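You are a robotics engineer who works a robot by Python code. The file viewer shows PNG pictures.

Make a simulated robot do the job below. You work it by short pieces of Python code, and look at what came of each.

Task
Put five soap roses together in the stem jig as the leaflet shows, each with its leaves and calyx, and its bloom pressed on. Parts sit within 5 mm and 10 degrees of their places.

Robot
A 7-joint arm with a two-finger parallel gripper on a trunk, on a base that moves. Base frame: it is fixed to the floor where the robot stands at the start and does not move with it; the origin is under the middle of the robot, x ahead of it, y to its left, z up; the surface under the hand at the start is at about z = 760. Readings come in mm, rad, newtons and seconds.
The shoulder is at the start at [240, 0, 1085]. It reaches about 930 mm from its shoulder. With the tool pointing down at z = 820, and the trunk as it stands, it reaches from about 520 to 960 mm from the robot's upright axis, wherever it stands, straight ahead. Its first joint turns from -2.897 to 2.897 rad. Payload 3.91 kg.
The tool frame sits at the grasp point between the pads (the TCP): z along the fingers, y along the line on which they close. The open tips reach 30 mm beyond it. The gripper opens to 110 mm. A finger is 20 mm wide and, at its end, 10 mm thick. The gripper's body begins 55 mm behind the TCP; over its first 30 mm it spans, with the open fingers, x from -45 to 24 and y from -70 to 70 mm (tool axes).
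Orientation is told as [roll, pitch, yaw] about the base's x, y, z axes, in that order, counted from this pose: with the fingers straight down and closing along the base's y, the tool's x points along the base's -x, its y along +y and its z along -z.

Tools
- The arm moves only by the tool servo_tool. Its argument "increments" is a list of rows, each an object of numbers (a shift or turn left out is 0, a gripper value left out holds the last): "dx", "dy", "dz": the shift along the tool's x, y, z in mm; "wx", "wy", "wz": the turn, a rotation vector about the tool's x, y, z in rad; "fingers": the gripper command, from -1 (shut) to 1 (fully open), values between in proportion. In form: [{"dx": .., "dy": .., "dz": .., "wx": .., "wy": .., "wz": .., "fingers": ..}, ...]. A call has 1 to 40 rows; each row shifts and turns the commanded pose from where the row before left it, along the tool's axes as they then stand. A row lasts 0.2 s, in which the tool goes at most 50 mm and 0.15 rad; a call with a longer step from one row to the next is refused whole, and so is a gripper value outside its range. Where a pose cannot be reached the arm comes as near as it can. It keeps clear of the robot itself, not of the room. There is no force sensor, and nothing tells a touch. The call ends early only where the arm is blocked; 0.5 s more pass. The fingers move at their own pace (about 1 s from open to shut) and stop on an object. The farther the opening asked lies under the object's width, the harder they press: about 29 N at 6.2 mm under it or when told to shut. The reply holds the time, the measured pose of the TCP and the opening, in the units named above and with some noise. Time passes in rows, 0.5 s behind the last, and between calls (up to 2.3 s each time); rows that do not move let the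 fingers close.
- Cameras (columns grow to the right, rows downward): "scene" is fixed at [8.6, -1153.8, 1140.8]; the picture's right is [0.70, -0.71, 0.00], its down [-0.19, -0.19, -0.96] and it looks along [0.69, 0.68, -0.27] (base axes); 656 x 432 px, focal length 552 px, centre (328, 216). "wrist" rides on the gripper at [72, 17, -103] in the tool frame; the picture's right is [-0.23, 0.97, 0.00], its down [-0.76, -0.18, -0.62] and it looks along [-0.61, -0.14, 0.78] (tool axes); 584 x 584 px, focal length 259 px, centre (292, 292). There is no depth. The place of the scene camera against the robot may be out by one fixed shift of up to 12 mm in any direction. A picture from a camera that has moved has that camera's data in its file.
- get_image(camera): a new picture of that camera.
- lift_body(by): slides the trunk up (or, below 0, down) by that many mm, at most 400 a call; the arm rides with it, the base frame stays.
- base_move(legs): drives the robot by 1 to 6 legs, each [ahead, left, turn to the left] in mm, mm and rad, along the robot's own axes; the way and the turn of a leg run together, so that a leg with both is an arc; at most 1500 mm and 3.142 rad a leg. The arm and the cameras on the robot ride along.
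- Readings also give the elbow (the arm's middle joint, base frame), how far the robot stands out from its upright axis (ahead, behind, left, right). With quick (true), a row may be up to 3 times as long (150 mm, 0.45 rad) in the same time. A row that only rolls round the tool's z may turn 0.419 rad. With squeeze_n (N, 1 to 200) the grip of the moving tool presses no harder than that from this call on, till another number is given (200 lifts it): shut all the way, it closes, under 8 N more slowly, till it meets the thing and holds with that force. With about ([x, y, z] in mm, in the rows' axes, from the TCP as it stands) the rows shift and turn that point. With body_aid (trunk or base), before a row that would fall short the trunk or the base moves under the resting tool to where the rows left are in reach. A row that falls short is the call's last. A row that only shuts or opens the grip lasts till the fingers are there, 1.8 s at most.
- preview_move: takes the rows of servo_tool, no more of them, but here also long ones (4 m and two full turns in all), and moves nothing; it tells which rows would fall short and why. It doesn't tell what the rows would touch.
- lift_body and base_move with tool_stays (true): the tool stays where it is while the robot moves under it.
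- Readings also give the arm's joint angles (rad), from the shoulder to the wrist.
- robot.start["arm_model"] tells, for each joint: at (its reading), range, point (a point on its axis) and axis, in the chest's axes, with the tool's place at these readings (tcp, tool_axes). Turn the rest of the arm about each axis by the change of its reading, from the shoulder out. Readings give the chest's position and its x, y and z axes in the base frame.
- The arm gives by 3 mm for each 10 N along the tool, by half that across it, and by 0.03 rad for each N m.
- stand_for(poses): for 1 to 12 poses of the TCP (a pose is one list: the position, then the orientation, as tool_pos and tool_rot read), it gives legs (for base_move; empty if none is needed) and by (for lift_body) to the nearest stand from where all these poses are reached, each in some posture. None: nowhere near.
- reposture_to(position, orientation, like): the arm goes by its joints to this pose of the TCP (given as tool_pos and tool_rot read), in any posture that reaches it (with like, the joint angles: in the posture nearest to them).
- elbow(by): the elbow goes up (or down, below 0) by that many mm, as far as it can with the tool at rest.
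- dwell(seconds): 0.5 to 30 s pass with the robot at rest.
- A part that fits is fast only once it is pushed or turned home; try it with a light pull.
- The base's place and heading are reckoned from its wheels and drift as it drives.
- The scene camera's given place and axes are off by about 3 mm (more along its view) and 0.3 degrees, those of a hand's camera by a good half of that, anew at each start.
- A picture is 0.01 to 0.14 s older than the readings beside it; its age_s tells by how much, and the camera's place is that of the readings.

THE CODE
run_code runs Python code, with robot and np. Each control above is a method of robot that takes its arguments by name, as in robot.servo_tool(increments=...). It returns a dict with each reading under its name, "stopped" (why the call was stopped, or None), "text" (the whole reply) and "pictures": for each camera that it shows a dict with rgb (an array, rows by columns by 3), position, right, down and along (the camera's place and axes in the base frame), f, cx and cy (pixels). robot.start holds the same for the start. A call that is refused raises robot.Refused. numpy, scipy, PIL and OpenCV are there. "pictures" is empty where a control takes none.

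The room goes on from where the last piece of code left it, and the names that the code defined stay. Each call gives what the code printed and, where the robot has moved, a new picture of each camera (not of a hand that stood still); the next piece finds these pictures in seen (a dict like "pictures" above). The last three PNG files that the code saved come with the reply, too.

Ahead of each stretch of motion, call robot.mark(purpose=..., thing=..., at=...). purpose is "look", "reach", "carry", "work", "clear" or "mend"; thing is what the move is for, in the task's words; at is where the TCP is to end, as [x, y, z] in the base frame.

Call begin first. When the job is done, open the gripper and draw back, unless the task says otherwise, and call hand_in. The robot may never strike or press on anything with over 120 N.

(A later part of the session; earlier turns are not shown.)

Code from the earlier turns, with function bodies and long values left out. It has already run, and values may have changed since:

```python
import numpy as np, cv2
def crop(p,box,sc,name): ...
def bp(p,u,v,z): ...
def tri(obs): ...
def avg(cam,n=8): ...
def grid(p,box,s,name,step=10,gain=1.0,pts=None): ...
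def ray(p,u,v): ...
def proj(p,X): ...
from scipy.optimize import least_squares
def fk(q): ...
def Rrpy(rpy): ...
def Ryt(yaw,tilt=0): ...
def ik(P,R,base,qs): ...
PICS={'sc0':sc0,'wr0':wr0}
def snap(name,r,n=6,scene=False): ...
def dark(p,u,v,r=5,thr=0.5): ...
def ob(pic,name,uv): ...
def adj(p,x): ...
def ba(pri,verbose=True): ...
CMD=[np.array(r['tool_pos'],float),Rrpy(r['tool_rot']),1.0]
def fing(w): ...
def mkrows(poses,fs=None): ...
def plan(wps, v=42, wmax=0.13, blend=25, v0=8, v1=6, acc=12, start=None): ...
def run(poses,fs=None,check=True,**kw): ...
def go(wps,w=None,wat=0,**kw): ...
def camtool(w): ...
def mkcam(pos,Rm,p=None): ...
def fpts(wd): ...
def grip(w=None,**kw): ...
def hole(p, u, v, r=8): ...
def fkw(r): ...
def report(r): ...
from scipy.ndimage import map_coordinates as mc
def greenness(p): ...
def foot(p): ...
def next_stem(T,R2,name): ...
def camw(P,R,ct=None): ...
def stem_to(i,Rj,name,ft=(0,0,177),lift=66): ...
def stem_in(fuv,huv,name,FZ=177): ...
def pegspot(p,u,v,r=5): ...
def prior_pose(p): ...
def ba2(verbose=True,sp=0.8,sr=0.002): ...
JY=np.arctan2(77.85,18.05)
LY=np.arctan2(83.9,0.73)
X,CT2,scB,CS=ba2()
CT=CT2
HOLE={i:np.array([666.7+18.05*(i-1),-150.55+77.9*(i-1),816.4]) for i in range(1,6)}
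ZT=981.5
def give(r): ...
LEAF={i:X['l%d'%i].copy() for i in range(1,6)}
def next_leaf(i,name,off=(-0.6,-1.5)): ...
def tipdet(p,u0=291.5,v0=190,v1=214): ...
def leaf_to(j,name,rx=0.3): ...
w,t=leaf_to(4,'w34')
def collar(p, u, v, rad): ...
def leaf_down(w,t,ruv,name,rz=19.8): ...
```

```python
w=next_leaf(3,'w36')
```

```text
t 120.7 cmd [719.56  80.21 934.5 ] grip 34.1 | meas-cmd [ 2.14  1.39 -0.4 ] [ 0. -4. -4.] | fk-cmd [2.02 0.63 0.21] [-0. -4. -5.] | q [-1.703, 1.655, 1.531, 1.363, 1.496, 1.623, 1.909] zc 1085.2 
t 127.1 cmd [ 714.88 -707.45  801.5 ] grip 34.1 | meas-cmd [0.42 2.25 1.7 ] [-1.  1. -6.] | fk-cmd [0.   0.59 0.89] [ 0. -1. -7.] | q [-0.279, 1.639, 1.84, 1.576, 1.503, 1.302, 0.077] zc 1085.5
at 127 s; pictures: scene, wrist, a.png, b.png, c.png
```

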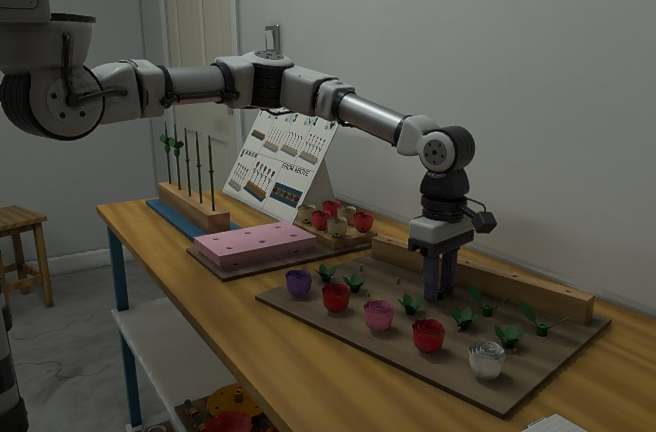

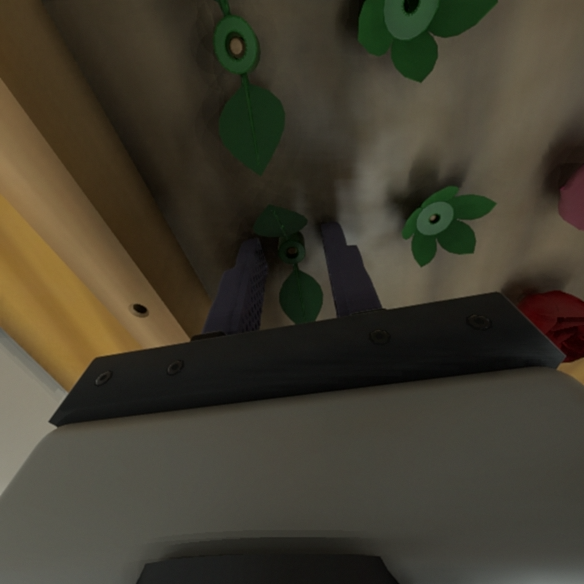

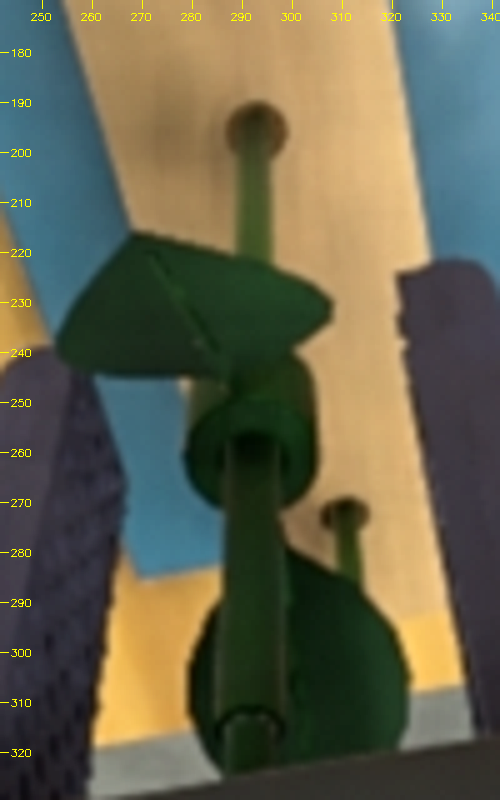

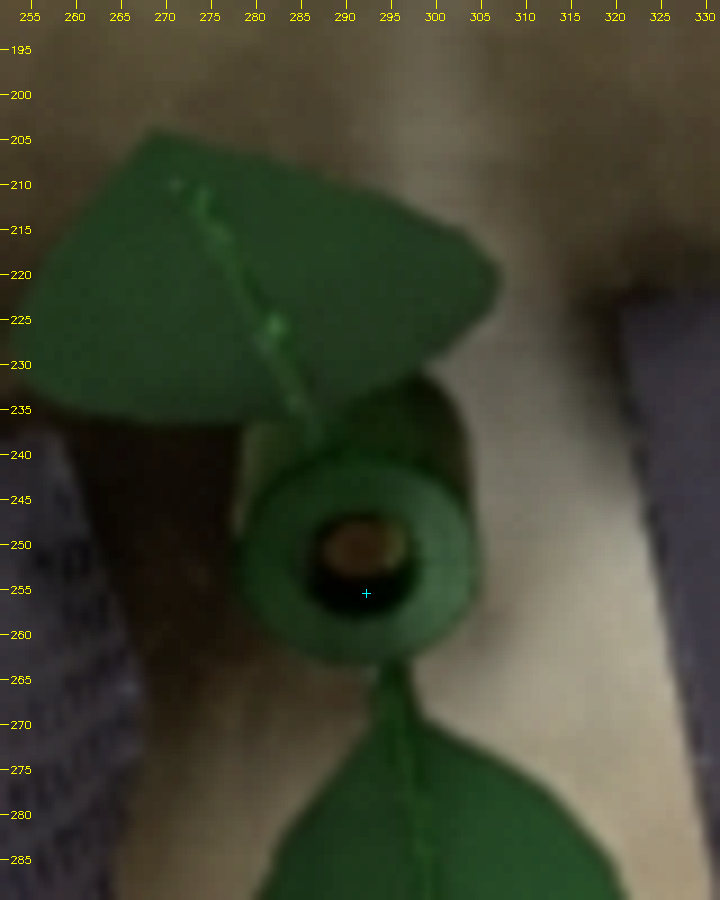

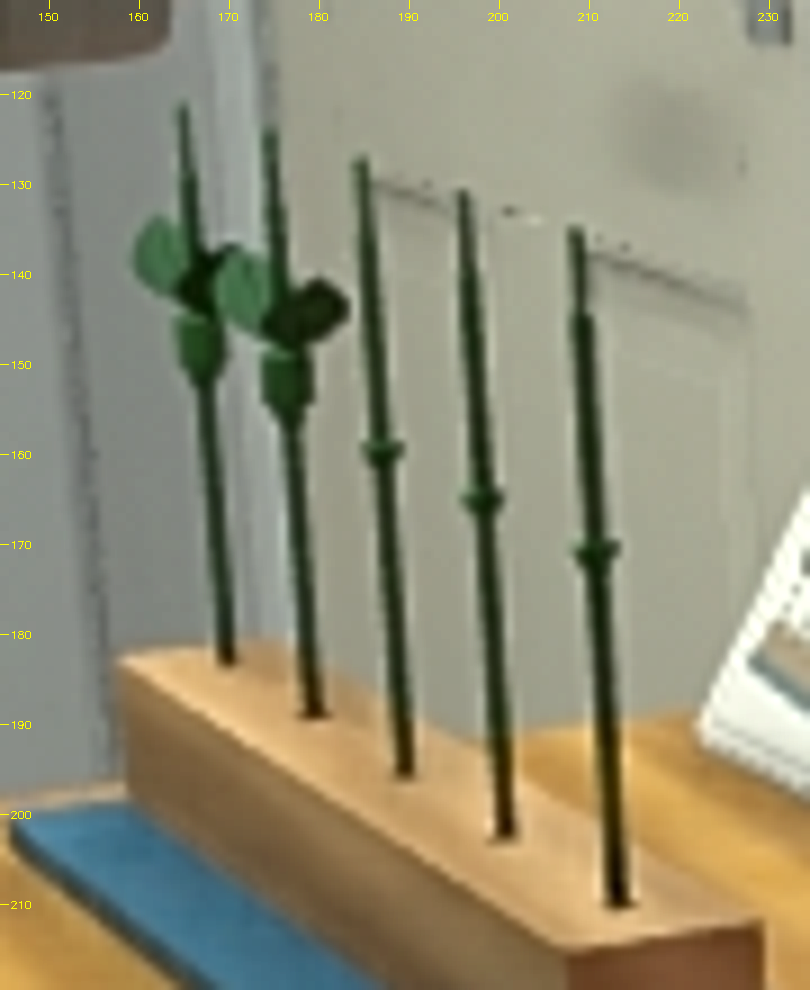

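```python
def neighbour_tip(p,z):
    # the neighbour's tip is the left-most green blob near the top of the hand picture
    G=greenness(p)[20:130,200:300]>0.06; n,lab=cv2.connectedComponents(G.astype(np.uint8)); k=1+np.argmax([(lab==i).sum() for i in range(1,n)])
    ys,xs=np.where(lab==k); m=xs<xs.min()+5
    return xs.min()+200+3.4,ys[m].mean()+20
uv=neighbour_tip(PICS['w35'],37.5); t3=bp(CT,*uv,37.5); print(uv,t3)
TIP3=np.array([720.24,81.0,0])+Ryt(JY)@t3; print(TIP3,HOLE[3])
def leaf_to(j,name,rx,tipxy):
    r=grip()
    P0=CMD[0].copy(); R0_=CMD[1]; Rj=Ryt(JY)
    T=np.array([tipxy[0],tipxy[1],ZT+92])-Rj@[rx,0,0]
    robot.mark(purpose='carry',thing='leaves',at=[float(T[0]),float(T[1]),938])
    wps=[(P0+[0,0,30],R0_,12),(P0+[-2,20,75],R0_)]
    wps+=[([680,-230,1060],Rj),(T+[-8,-50,6],Rj),(T,Rj)] if j>2 else [([680,-240,1062],Rj),(T+[-3,-40,5],Rj),(T,Rj)]
    r=go(wps,blend=20)
    w=snap(name,r,10,True); t=tipdet(w); print('tip end',t)
    grid(w,(262,145,322,225),11,'a.png',gain=1.2,step=5,pts=[t])
    grid(w,(272,234,312,274),20,'b.png',gain=4,step=5)
    return w,t
w,t=leaf_to(3,'w37',1.6,TIP3)
```

```text
(np.float64(204.4), np.float64(25.0)) [ 96.44 -12.07  37.5 ]
[710.21 -15.68 -37.5 ] [702.8    5.25 816.4 ]
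t 128.1 cmd [ 714.88 -707.45  801.5 ] grip 12.9 | meas-cmd [0.52 2.15 1.7 ] [-0. -1. -2.] | fk-cmd [0.73 1.43 0.89] [ 0. -1. -1.] | q [-0.281, 1.639, 1.84, 1.576, 1.503, 1.302, 0.073] zc 1085.5 
t 133.1 cmd [ 710.57  -14.12 1073.5 ] grip 12.8 | meas-cmd [1.13 1.92 1.3 ] [ 2.  1. -4.] | fk-cmd [1.36 1.01 1.14] [-1.  1. -4.] | q [-1.71, 1.834, 1.337, 1.539, 1.307, 1.806, 1.681] zc 1085.7 
tip end (287.7663625112158, 203.79999999999956)
at 133 s; pictures: scene, wrist, a.png, b.png
```

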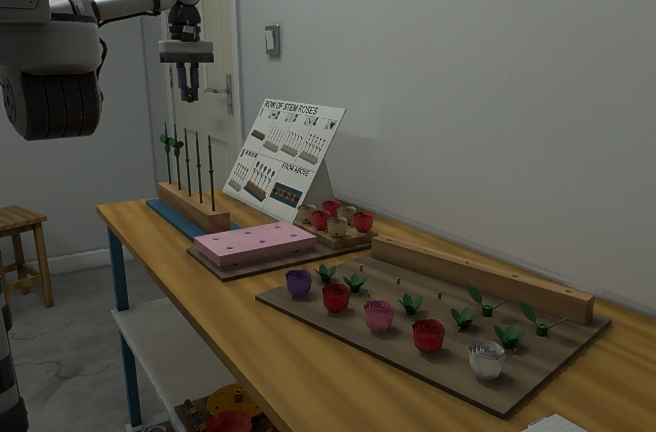

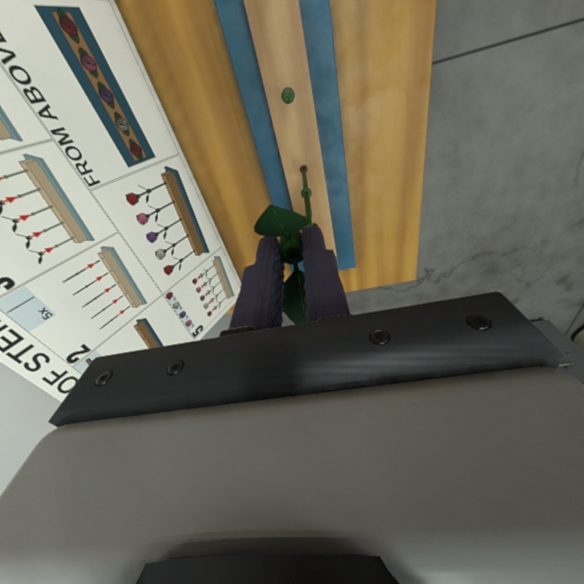

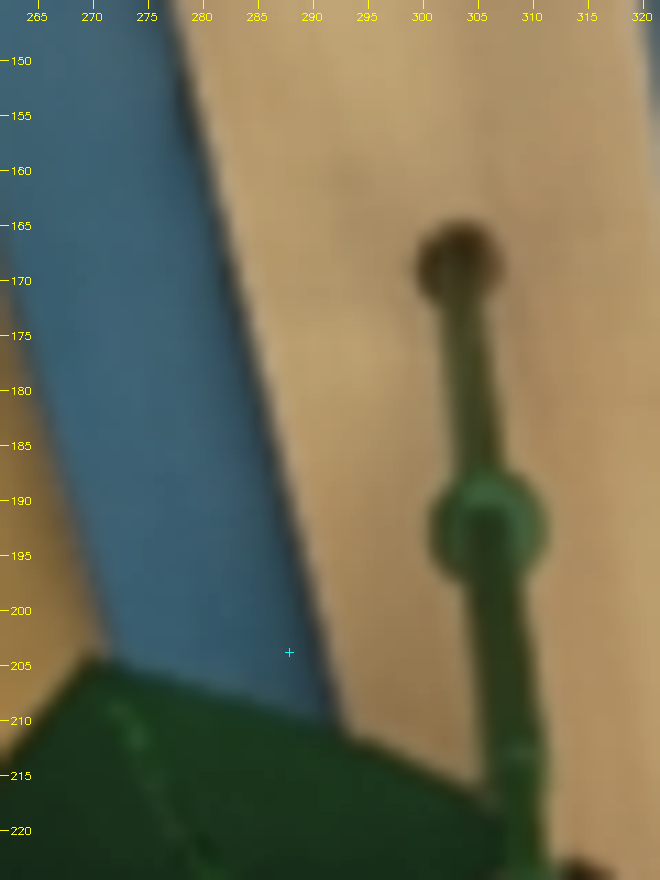

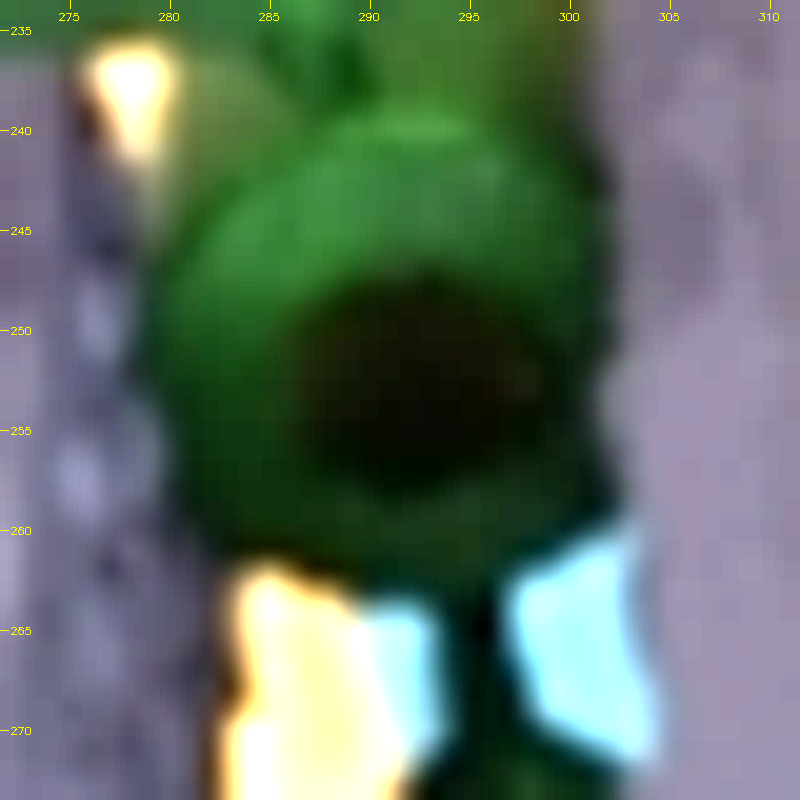

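```python
z=CMD[0][2]+0.7
c0=collar(w,305.9,192.7,5.7); print(c0)
for uv,zz in (((303.3,168.6),816.4),(c0[:2],904.6),((308.2,214.8),959.5)): print(bp(CT,*uv,z-zz))
print('ring',bp(CT,292.1,252.6,20.6))
grid(w,(292,200,332,240),16,'a.png',gain=1.6,step=5)
grid(PICS['w35'],(230,55,290,100),14,'b.png',gain=1.2,step=5)
```

```text
(np.float64(305.839204503915), np.float64(192.7635469724714), np.float64(5.4121075419437945))
[-14.57  11.95 257.8 ]
[-16.94  10.93 169.6 ]
[-18.18  10.36 114.7 ]
ring [ 1.35  0.29 20.6 ]
at 133 s; pictures: a.png, b.png
```

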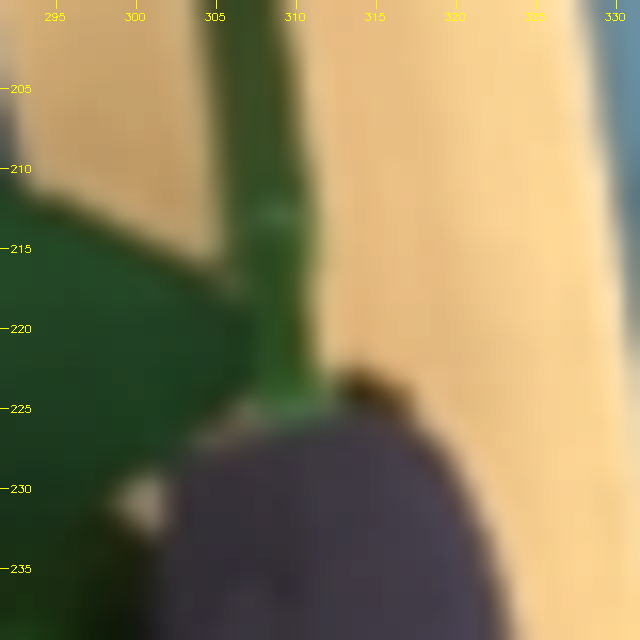

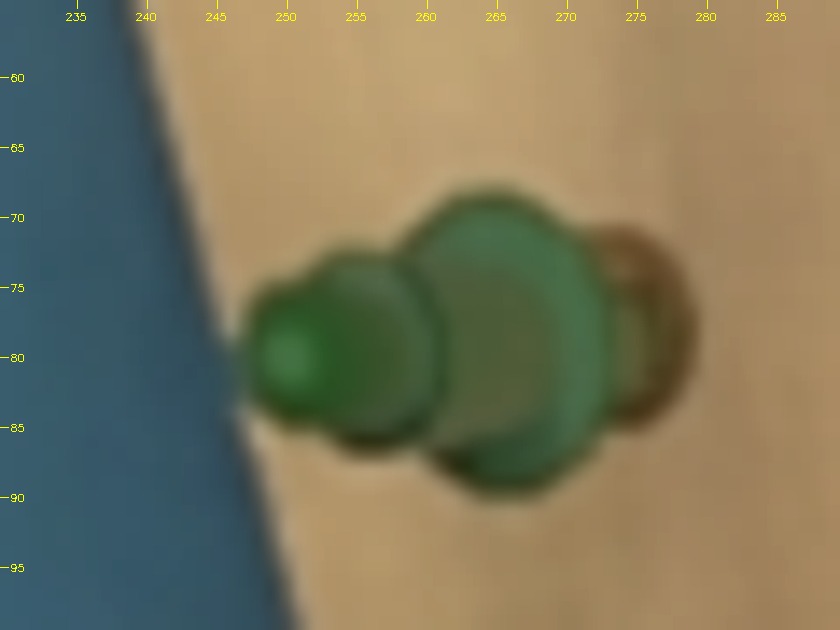

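```python
print([bp(CT,*uv,zz) for uv,zz in (((250.2,79.9),37.5),((265,79),114.4),((273.5,78),202.6))])
def leaf_down2(ring,tip,C0,H0,name,ff=(0.6,0.3)):
    P,R=CMD[0].copy(),CMD[1]
    ring,tip,C0,H0=[np.array([a[0],a[1],0.]) for a in (ring,tip,C0,H0)]
    d=tip-ring; want=C0-d; print('shift',d,'lean',tip-H0)
    T=P+R@(d+[ff[0],ff[1],0]); T[2]=1019
    r=go([(T+[0,0,15],R,18),(T,R,10)],blend=6,v1=4)
    w2=snap(name,r,8,True); c1=collar(w2,*proj(CT,[want[0],want[1],114.4]),6.5); C1=bp(CT,*c1[:2],114.4); e=C1-want; e[2]=0; print('left',e,c1)
    grid(w2,(262,155,322,225),8,'a.png',gain=1.2,step=5,pts=[c1[:2]])
    if np.linalg.norm(e)>2.5 or abs(c1[2]-6.7)>0.5: raise RuntimeError('large offset')
    T=CMD[0]+R@e; g0=give(r); L=R@(H0-tip)
    robot.mark(purpose='work',thing='leaves',at=[float(T[0]),float(T[1]),938])
    r=go([(T+[0,0,-2],R,3),(T+[0,0,-11],R,4)],blend=0.6,v0=2,v1=4)
    if give(r)-g0>2.2: raise RuntimeError('blocked at the tip')
    r=go([(T+[0,0,-32]+0.2*L,R,5)],v0=4,v1=4)
    if give(r)-g0>2.2: raise RuntimeError('blocked at the shoulder')
    E=T+L
    r=go([([E[0],E[1],943],R,11),([E[0],E[1],935],R,3.5)],blend=2,v0=4,v1=3)
    print('give',give(r)-g0)
    w3=snap(name+'b',r,6,True); grid(w3,(252,170,332,330),5,'b.png',gain=2.0,step=5)
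    grid(w2,(230,45,290,100),12,'c.png',gain=1.2,step=5)
leaf_down2((1.35,0.29),(-18.7,10.1),(-16.94,10.93),(-14.57,11.95),'w38',ff=(0,0))
```

```text
[array([76.96, -0.27, 37.5 ]), array([ 78.25,   0.23, 114.4 ]), array([ 79.95,   1.48, 202.6 ])]
shift [-20.05   9.81   0.  ] lean [-4.13 -1.85  0.  ]
t 134.4 cmd [ 705.54    7.63 1019.  ] grip 12.8 | meas-cmd [2.46 1.77 0.6 ] [ 2.  1. -4.] | fk-cmd [2.31 0.7  0.56] [ 1.  2. -4.] | q [-1.742, 1.758, 1.403, 1.567, 1.382, 1.738, 1.716] zc 1085.9 
left [0.59 1.03 0.  ] (np.float64(293.436951044936), np.float64(192.16262060211545), np.float64(6.9105198688433385))
t 135.5 cmd [ 704.4     7.29 1008.  ] grip 12.8 | meas-cmd [ 2.8   0.91 -0.1 ] [ 2.  1. -4.] | fk-cmd [2.27 1.05 0.75] [ 1.  1. -5.] | q [-1.749, 1.744, 1.415, 1.583, 1.395, 1.723, 1.712] zc 1085.9 
t 136.8 cmd [703.86   6.57 987.  ] grip 12.8 | meas-cmd [2.84 2.93 1.  ] [ 2.  1. -4.] | fk-cmd [ 2.05  0.92 -0.  ] [ 0.  2. -4.] | q [-1.756, 1.717, 1.442, 1.606, 1.419, 1.695, 1.703] zc 1085.9 
t 138.4 cmd [701.67   3.68 935.  ] grip 12.8 | meas-cmd [1.13 1.62 4.7 ] [ 4. -2. -4.] | fk-cmd [1.95 1.03 3.72] [-0. -1. -5.] | q [-1.772, 1.656, 1.503, 1.653, 1.48, 1.63, 1.686] zc 1085.8 
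give 3.1523664450938895
at 138 s; pictures: scene, wrist, a.png, b.png, c.png
```

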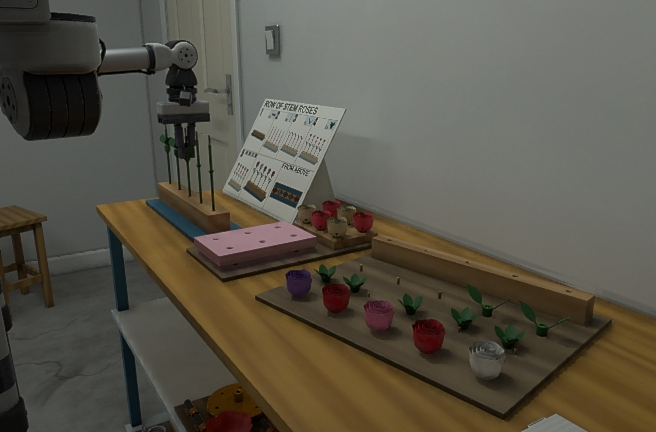

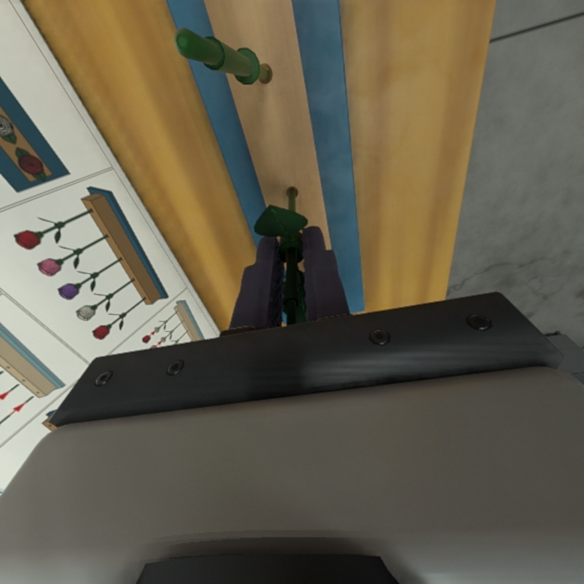

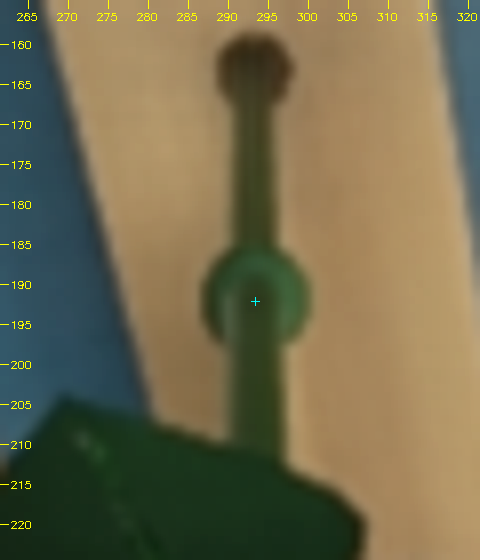

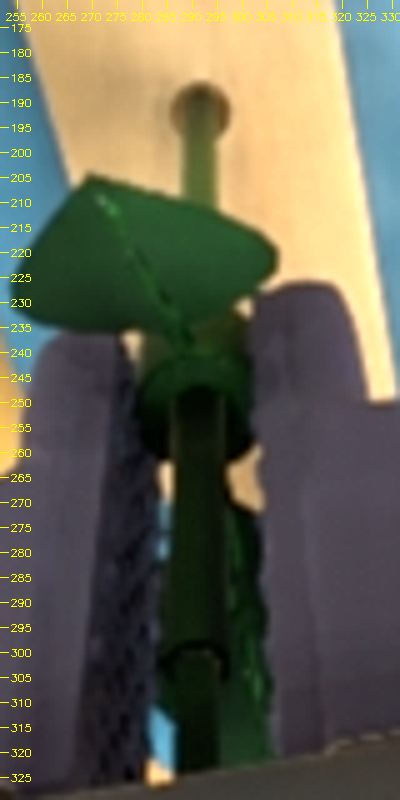

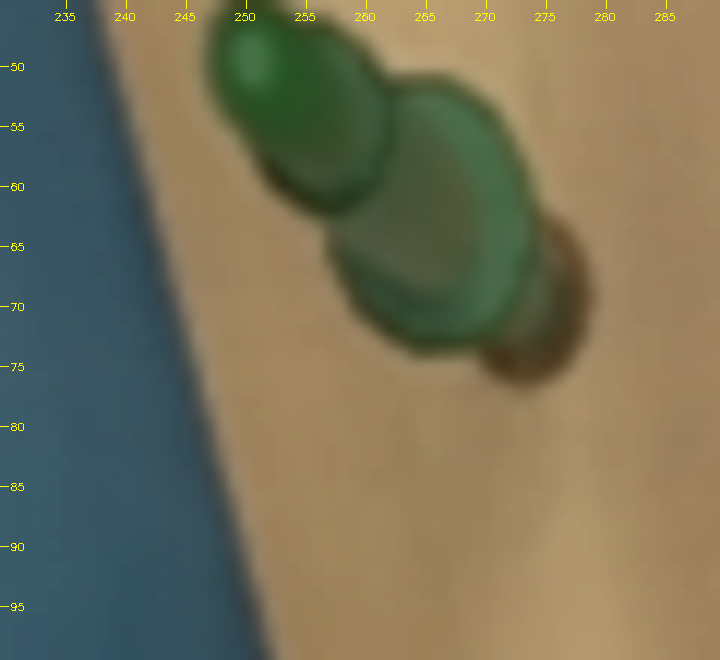

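```python
t2=bp(CT,250.6,49.4,37.5); TIP2=np.array([705.54,7.63,0])+Ryt(JY)@t2; print(t2,TIP2,HOLE[2])
w=next_leaf(4,'w39')
```

```text
[85.9   2.95 37.5 ] [683.27 -75.39 -37.5 ] [684.75 -72.65 816.4 ]
t 139.3 cmd [701.67   3.68 935.  ] grip 34.0 | meas-cmd [1.83 2.32 0.8 ] [ 4. -2. -4.] | fk-cmd [1.37 1.08 0.17] [ 2.  1. -4.] | q [-1.773, 1.653, 1.508, 1.656, 1.485, 1.627, 1.684] zc 1085.4 
t 145.7 cmd [ 713.97 -791.41  801.5 ] grip 34.0 | meas-cmd [1.33 1.51 2.8 ] [ 2. -2.  1.] | fk-cmd [0.46 0.42 2.8 ] [ 2. -1.  2.] | q [-0.045, 1.604, 1.822, 1.302, 1.471, 1.34, 0.106] zc 1085.7
at 146 s; pictures: scene, wrist, a.png, b.png, c.png
```

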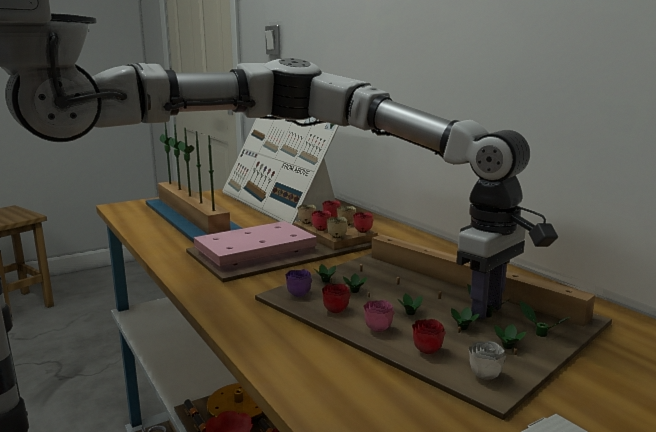

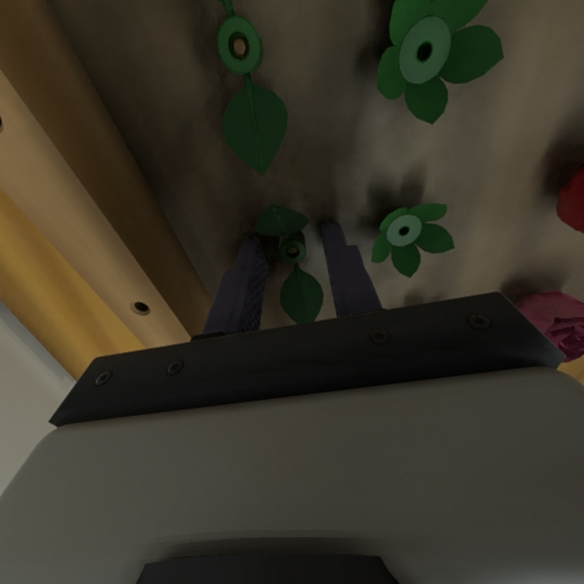

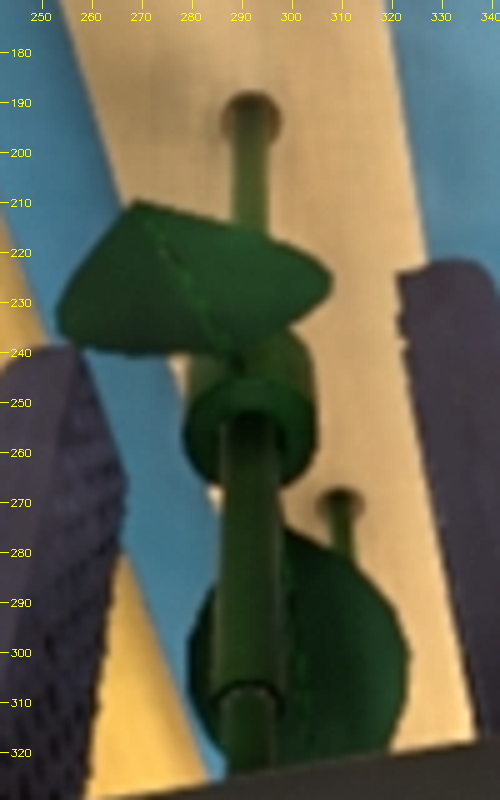

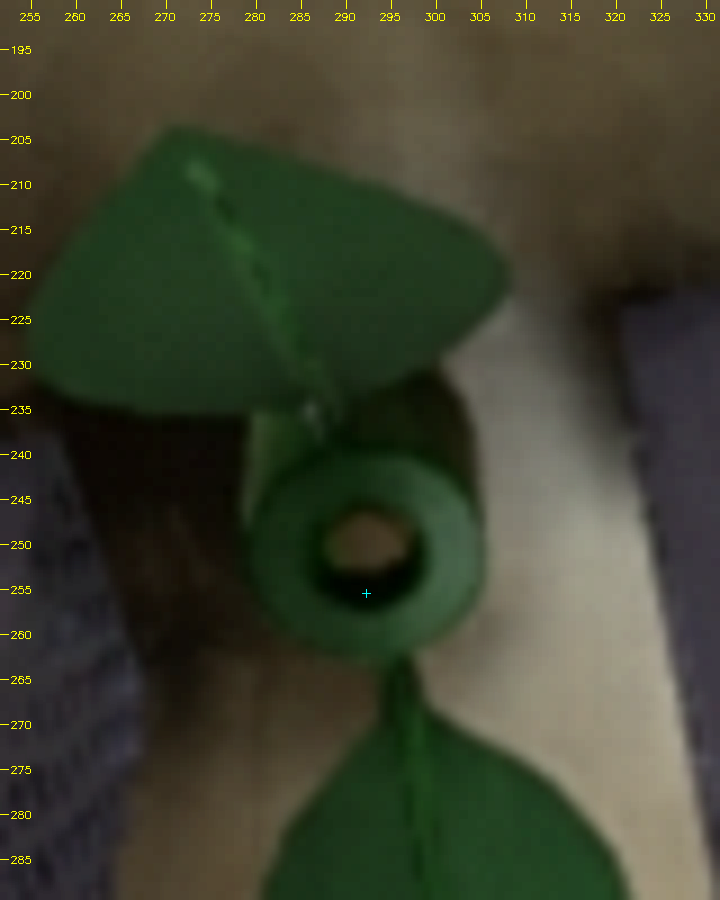

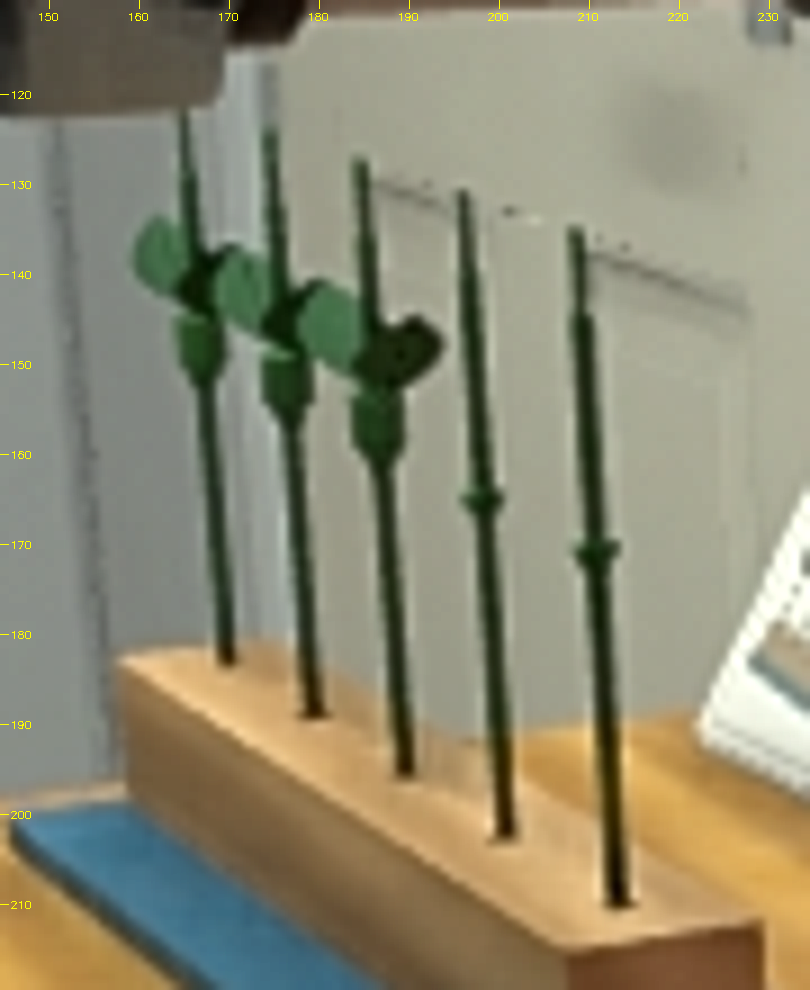

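```python
r=go([(CMD[0]+[0,0,-2],CMD[1])],v=3,w=22)
RZ=r['tool_pos'][2]*0.5+fkw(r)[0][2]*0.5-782.0; print(RZ)
w,t=leaf_to(2,'w40',1.2,TIP2)
```

```text
t 146.4 cmd [ 713.97 -791.41  799.5 ] grip 22.0 | meas-cmd [2.43 1.61 1.3 ] [ 2. -2.  1.] | fk-cmd [0.74 0.73 2.19] [ 2. -0.  1.] | q [-0.045, 1.6, 1.824, 1.3, 1.473, 1.337, 0.108] zc 1085.7 
19.24623054044673
t 147.0 cmd [ 713.97 -791.41  799.5 ] grip 13.3 | meas-cmd [2.43 1.61 1.3 ] [ 2. -2.  1.] | fk-cmd [0.74 0.73 2.19] [ 2. -0.  1.] | q [-0.045, 1.6, 1.824, 1.3, 1.473, 1.337, 0.108] zc 1085.7 
t 152.3 cmd [ 683.54  -74.22 1073.5 ] grip 13.2 | meas-cmd [0.36 2.32 1.3 ] [0. 1. 3.] | fk-cmd [0.23 1.25 1.76] [1. 0. 2.] | q [-1.78, 1.864, 1.302, 1.766, 1.225, 1.766, 1.506] zc 1085.9 
tip end (290.0225608474808, 206.99999999999937)
at 152 s; pictures: scene, wrist, a.png, b.png
```

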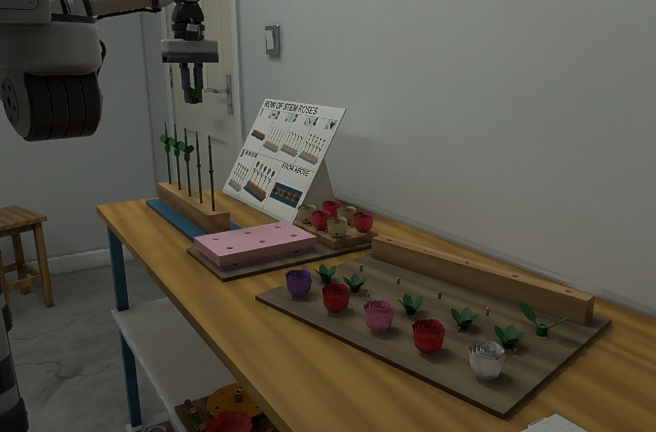

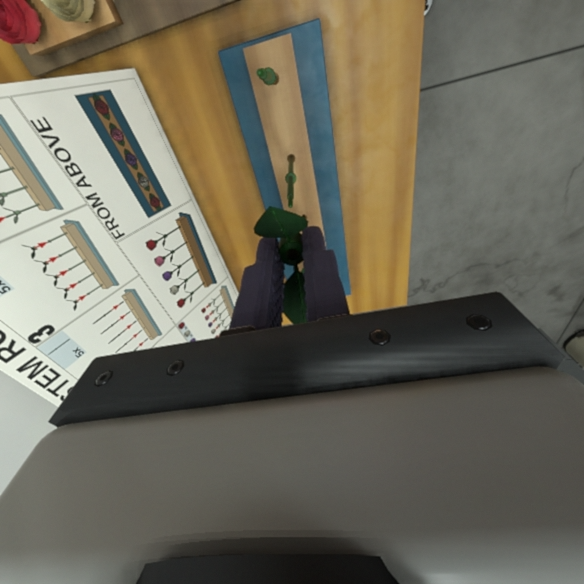

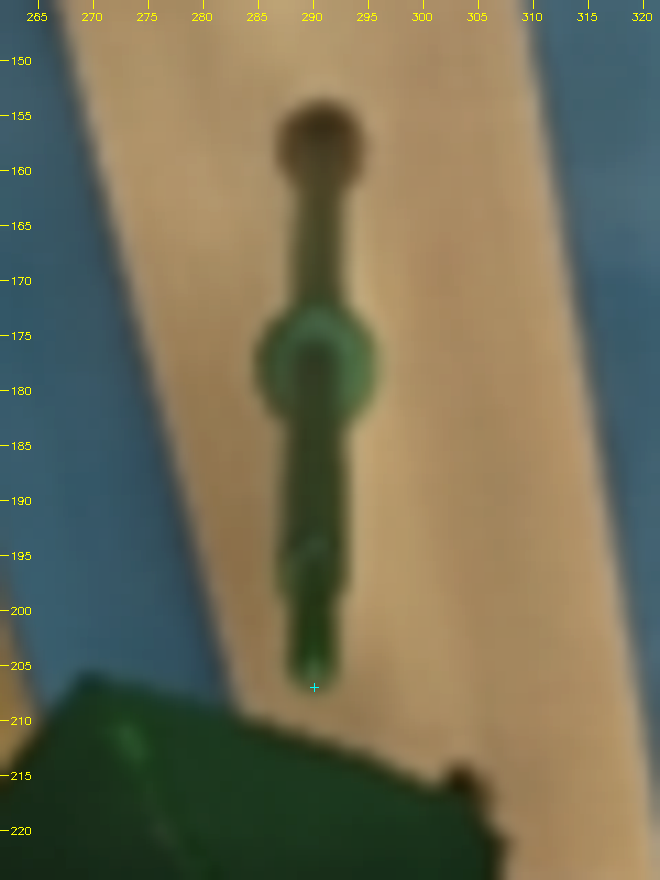

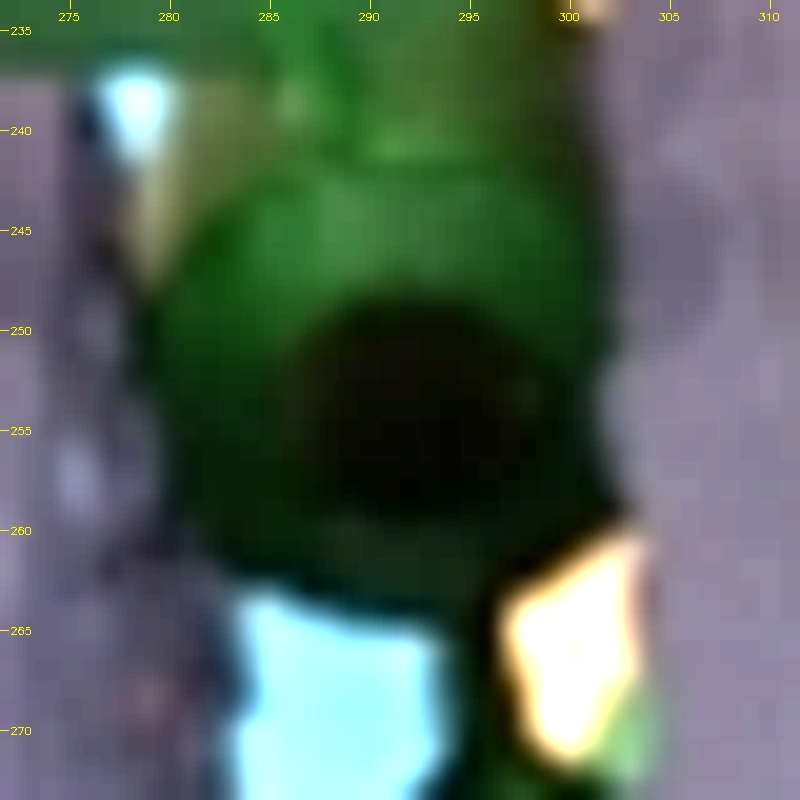

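```python
def leaf_auto(w,t,ruv,huv,rz,name):
    z=CMD[0][2]+1
    ring=bp(CT,*ruv,rz); tip=bp(CT,t[0],t[1]-2.1,z-ZT+1); H0=bp(CT,*huv,z-816.4); m=(tip+H0)/2
    c0=collar(w,*proj(CT,[m[0],m[1],z-904.6]),5.6); C0=bp(CT,*c0[:2],z-904.6); print(ring,tip,C0,H0)
    leaf_down2(ring,tip,C0,H0,name)
leaf_auto(w,t,(292.1,253.8),(290.7,157.9),19.8,'w41')
```

```text
[ 1.07  0.22 19.8 ] [ 1.26 -1.23 94.  ] [  0.87  -1.43 169.9 ] [  1.31  -1.07 258.1 ]
shift [ 0.19 -1.45  0.  ] lean [-0.05 -0.16  0.  ]
t 153.7 cmd [ 684.48  -75.25 1019.  ] grip 13.2 | meas-cmd [0.92 2.75 0.  ] [2. 1. 3.] | fk-cmd [0.05 2.07 1.1 ] [ 3. -0.  3.] | q [-1.791, 1.794, 1.379, 1.836, 1.306, 1.693, 1.482] zc 1085.9 
left [-0.39 -0.32  0.  ] (np.float64(291.4844326545881), np.float64(196.9147773889687), np.float64(6.818751774306218))
t 154.7 cmd [ 684.89  -74.94 1008.  ] grip 13.2 | meas-cmd [ 0.91  2.24 -0.1 ] [0. 1. 3.] | fk-cmd [0.93 1.28 1.22] [ 0. -0.  2.] | q [-1.789, 1.78, 1.396, 1.843, 1.321, 1.679, 1.48] zc 1085.9 
t 155.9 cmd [684.85 -74.94 987.  ] grip 13.2 | meas-cmd [0.25 1.94 0.5 ] [0. 1. 3.] | fk-cmd [0.82 1.42 1.42] [0. 0. 1.] | q [-1.792, 1.754, 1.428, 1.862, 1.354, 1.653, 1.475] zc 1085.9 
t 157.5 cmd [684.72 -74.96 935.  ] grip 13.2 | meas-cmd [0.78 3.46 3.8 ] [ 3. -2.  2.] | fk-cmd [1.25 2.55 4.17] [ 2. -2.  4.] | q [-1.796, 1.695, 1.51, 1.892, 1.436, 1.588, 1.463] zc 1086.1 
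give 3.0705761339642095
at 158 s; pictures: scene, wrist, a.png, b.png, c.png
```

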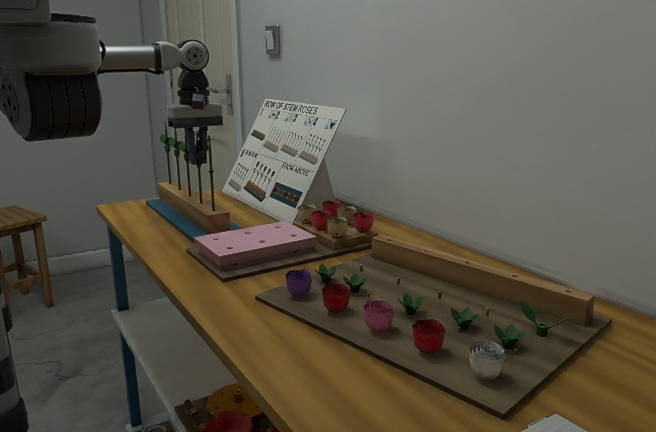

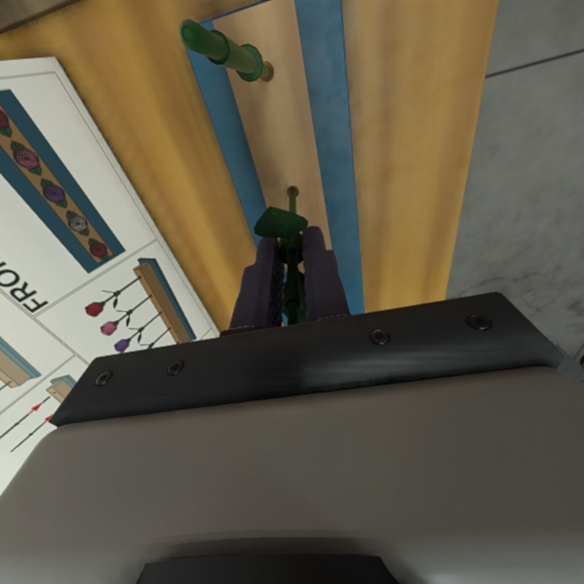

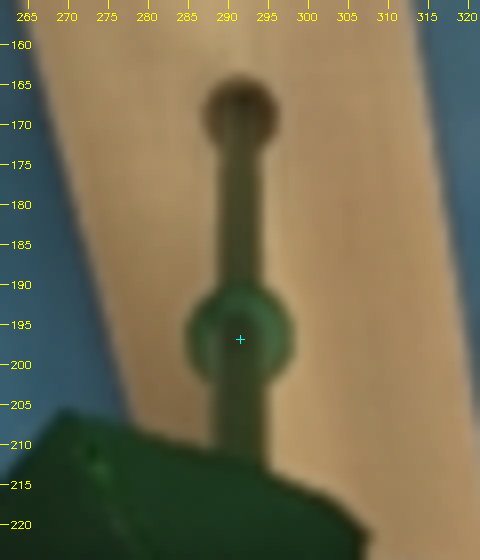

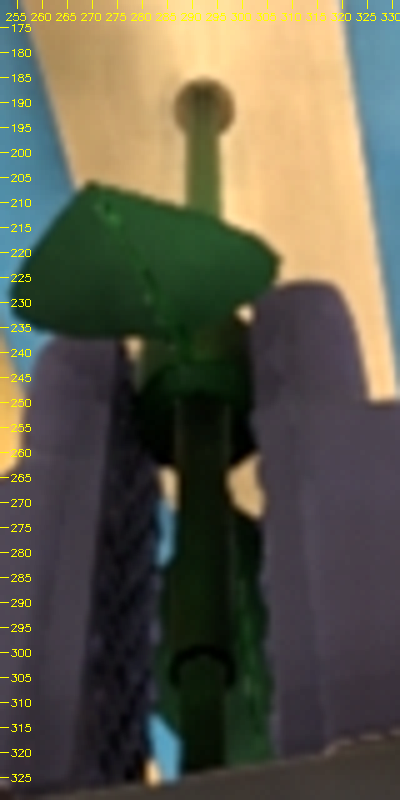

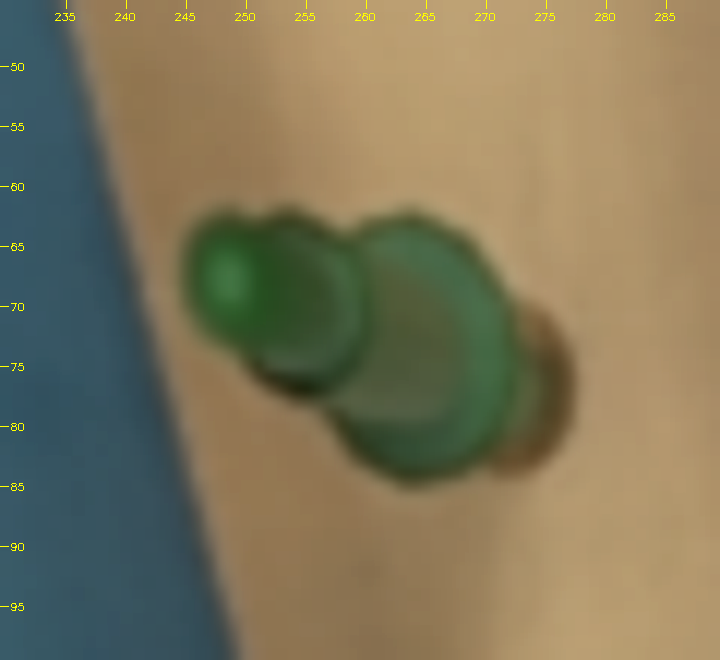

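```python
t1=bp(CT,248.5,67.5,38); TIP1=np.array([684.48,-75.25,0])+Ryt(JY)@t1; print(t1,TIP1,HOLE[1])
def next_leaf(i,name,off=(-0.6,-1.5),z=801.5):
    P0=CMD[0].copy(); R0_=CMD[1]
    robot.mark(purpose='clear',thing='leaves',at=[float(P0[0]),float(P0[1]),1025])
    r=grip(34); wa=snap(name+'a',r,4,True)
    T=np.array([LEAF[i][0]+off[0],LEAF[i][1]+off[1],z]); RL=Ryt(LY)
    robot.mark(purpose='reach',thing='leaves',at=T.tolist())
    wps=[([P0[0],P0[1],1020],R0_,25),([P0[0]-7,P0[1]-30,1036],R0_)]
    if P0[1]>-120: wps+=[([668,-190,1034],Ryt((JY+LY)/2))]
    r=go(wps+[(T+[-2,18,85],RL),(T+[0,0,50],RL,25),(T,RL,14)],blend=14)
    w=snap(name,r,6,True)
    grid(wa,(242,170,342,330),5,'a.png',gain=1.6)
    grid(w,(252,190,332,290),9,'b.png',gain=2.2,step=5,pts=[proj(CT,[0,0,20])])
    grid(PICS[name+'s'],(145,110,235,220),9,'c.png',gain=1.7)
    return w
w=next_leaf(5,'w42',z=800)
```

```text
[80.93  0.27 38.  ] [ 665.93 -154.02  -38.  ] [ 666.7  -150.55  816.4 ]
t 158.3 cmd [684.72 -74.96 935.  ] grip 33.8 | meas-cmd [ 1.28  2.36 -0.1 ] [ 3. -2.  2.] | fk-cmd [1.81 1.15 1.25] [ 2. -2.  2.] | q [-1.794, 1.693, 1.515, 1.895, 1.44, 1.583, 1.461] zc 1085.8 
t 164.8 cmd [ 713.05 -875.21  800.  ] grip 33.8 | meas-cmd [0.95 2.61 1.3 ] [ 1.  1. -5.] | fk-cmd [-0.24  0.63  0.63] [-0.  0. -5.] | q [0.232, 1.567, 1.834, 0.911, 1.41, 1.361, 0.227] zc 1085.5
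at 165 s; pictures: scene, wrist, a.png, b.png, c.png
```

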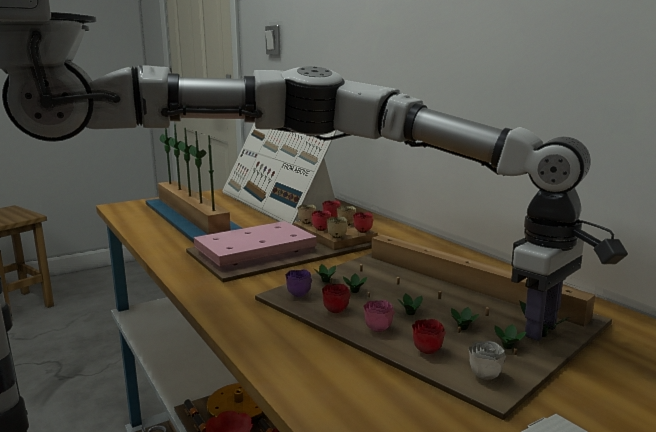

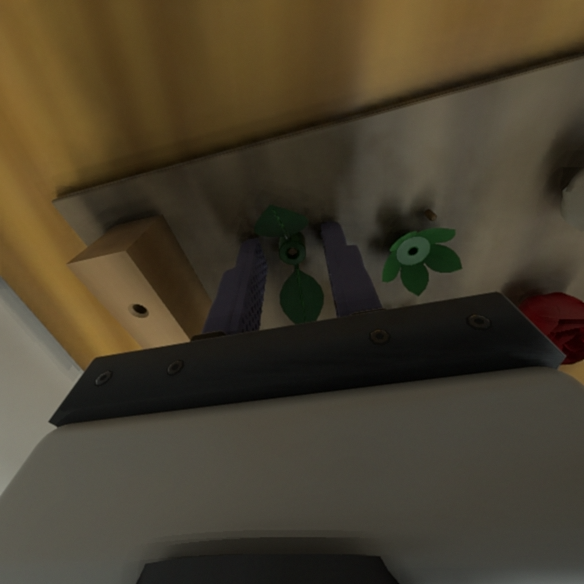

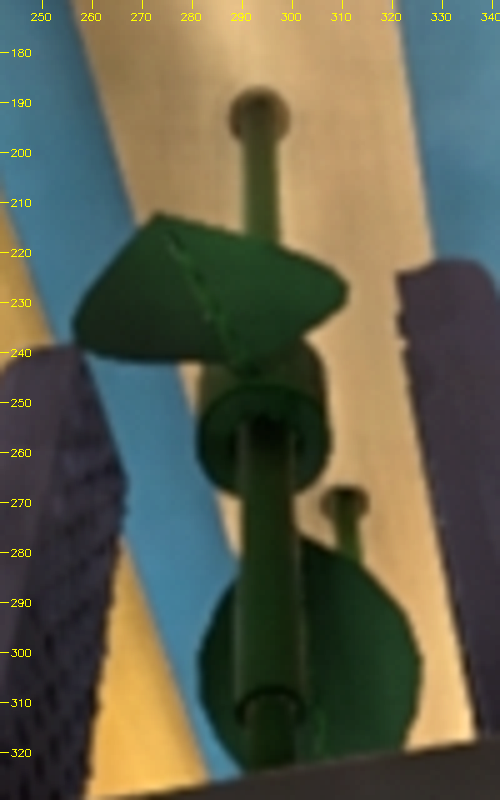

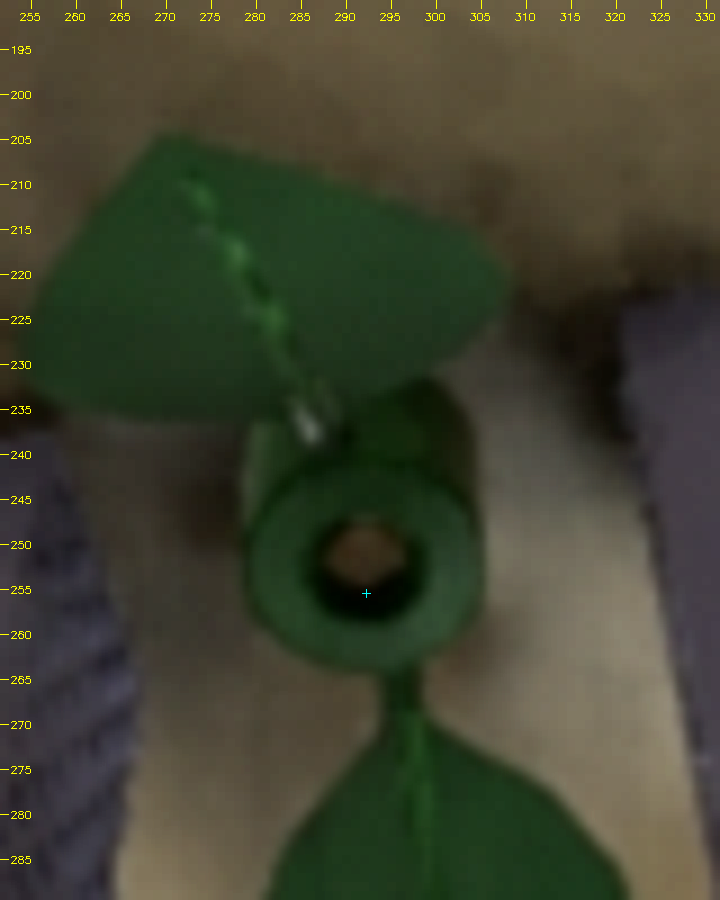

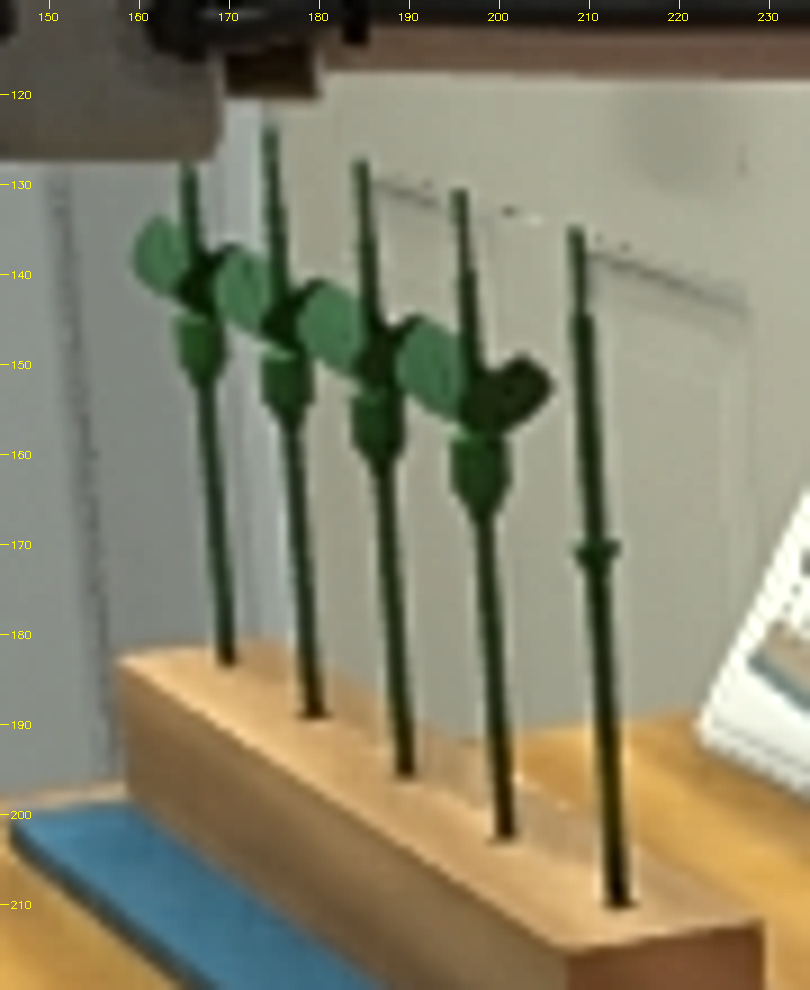

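```python
w,t=leaf_to(1,'w43',1.8,TIP1)
```

```text
t 165.7 cmd [ 713.05 -875.21  800.  ] grip 13.1 | meas-cmd [0.75 3.01 1.  ] [ 1.  1. -5.] | fk-cmd [-0.31  1.05  0.38] [-1. -1. -5.] | q [0.23, 1.567, 1.834, 0.915, 1.412, 1.36, 0.225] zc 1085.5 
t 170.9 cmd [ 666.34 -152.27 1073.5 ] grip 13.0 | meas-cmd [0.86 3.37 0.9 ] [-2. -5. -3.] | fk-cmd [0.8  2.06 2.05] [-2. -2. -1.] | q [-1.758, 1.861, 1.234, 1.953, 1.169, 1.756, 1.286] zc 1085.5 
tip end (292.3163783197339, 206.09999999999943)
at 171 s; pictures: scene, wrist, a.png, b.png
```

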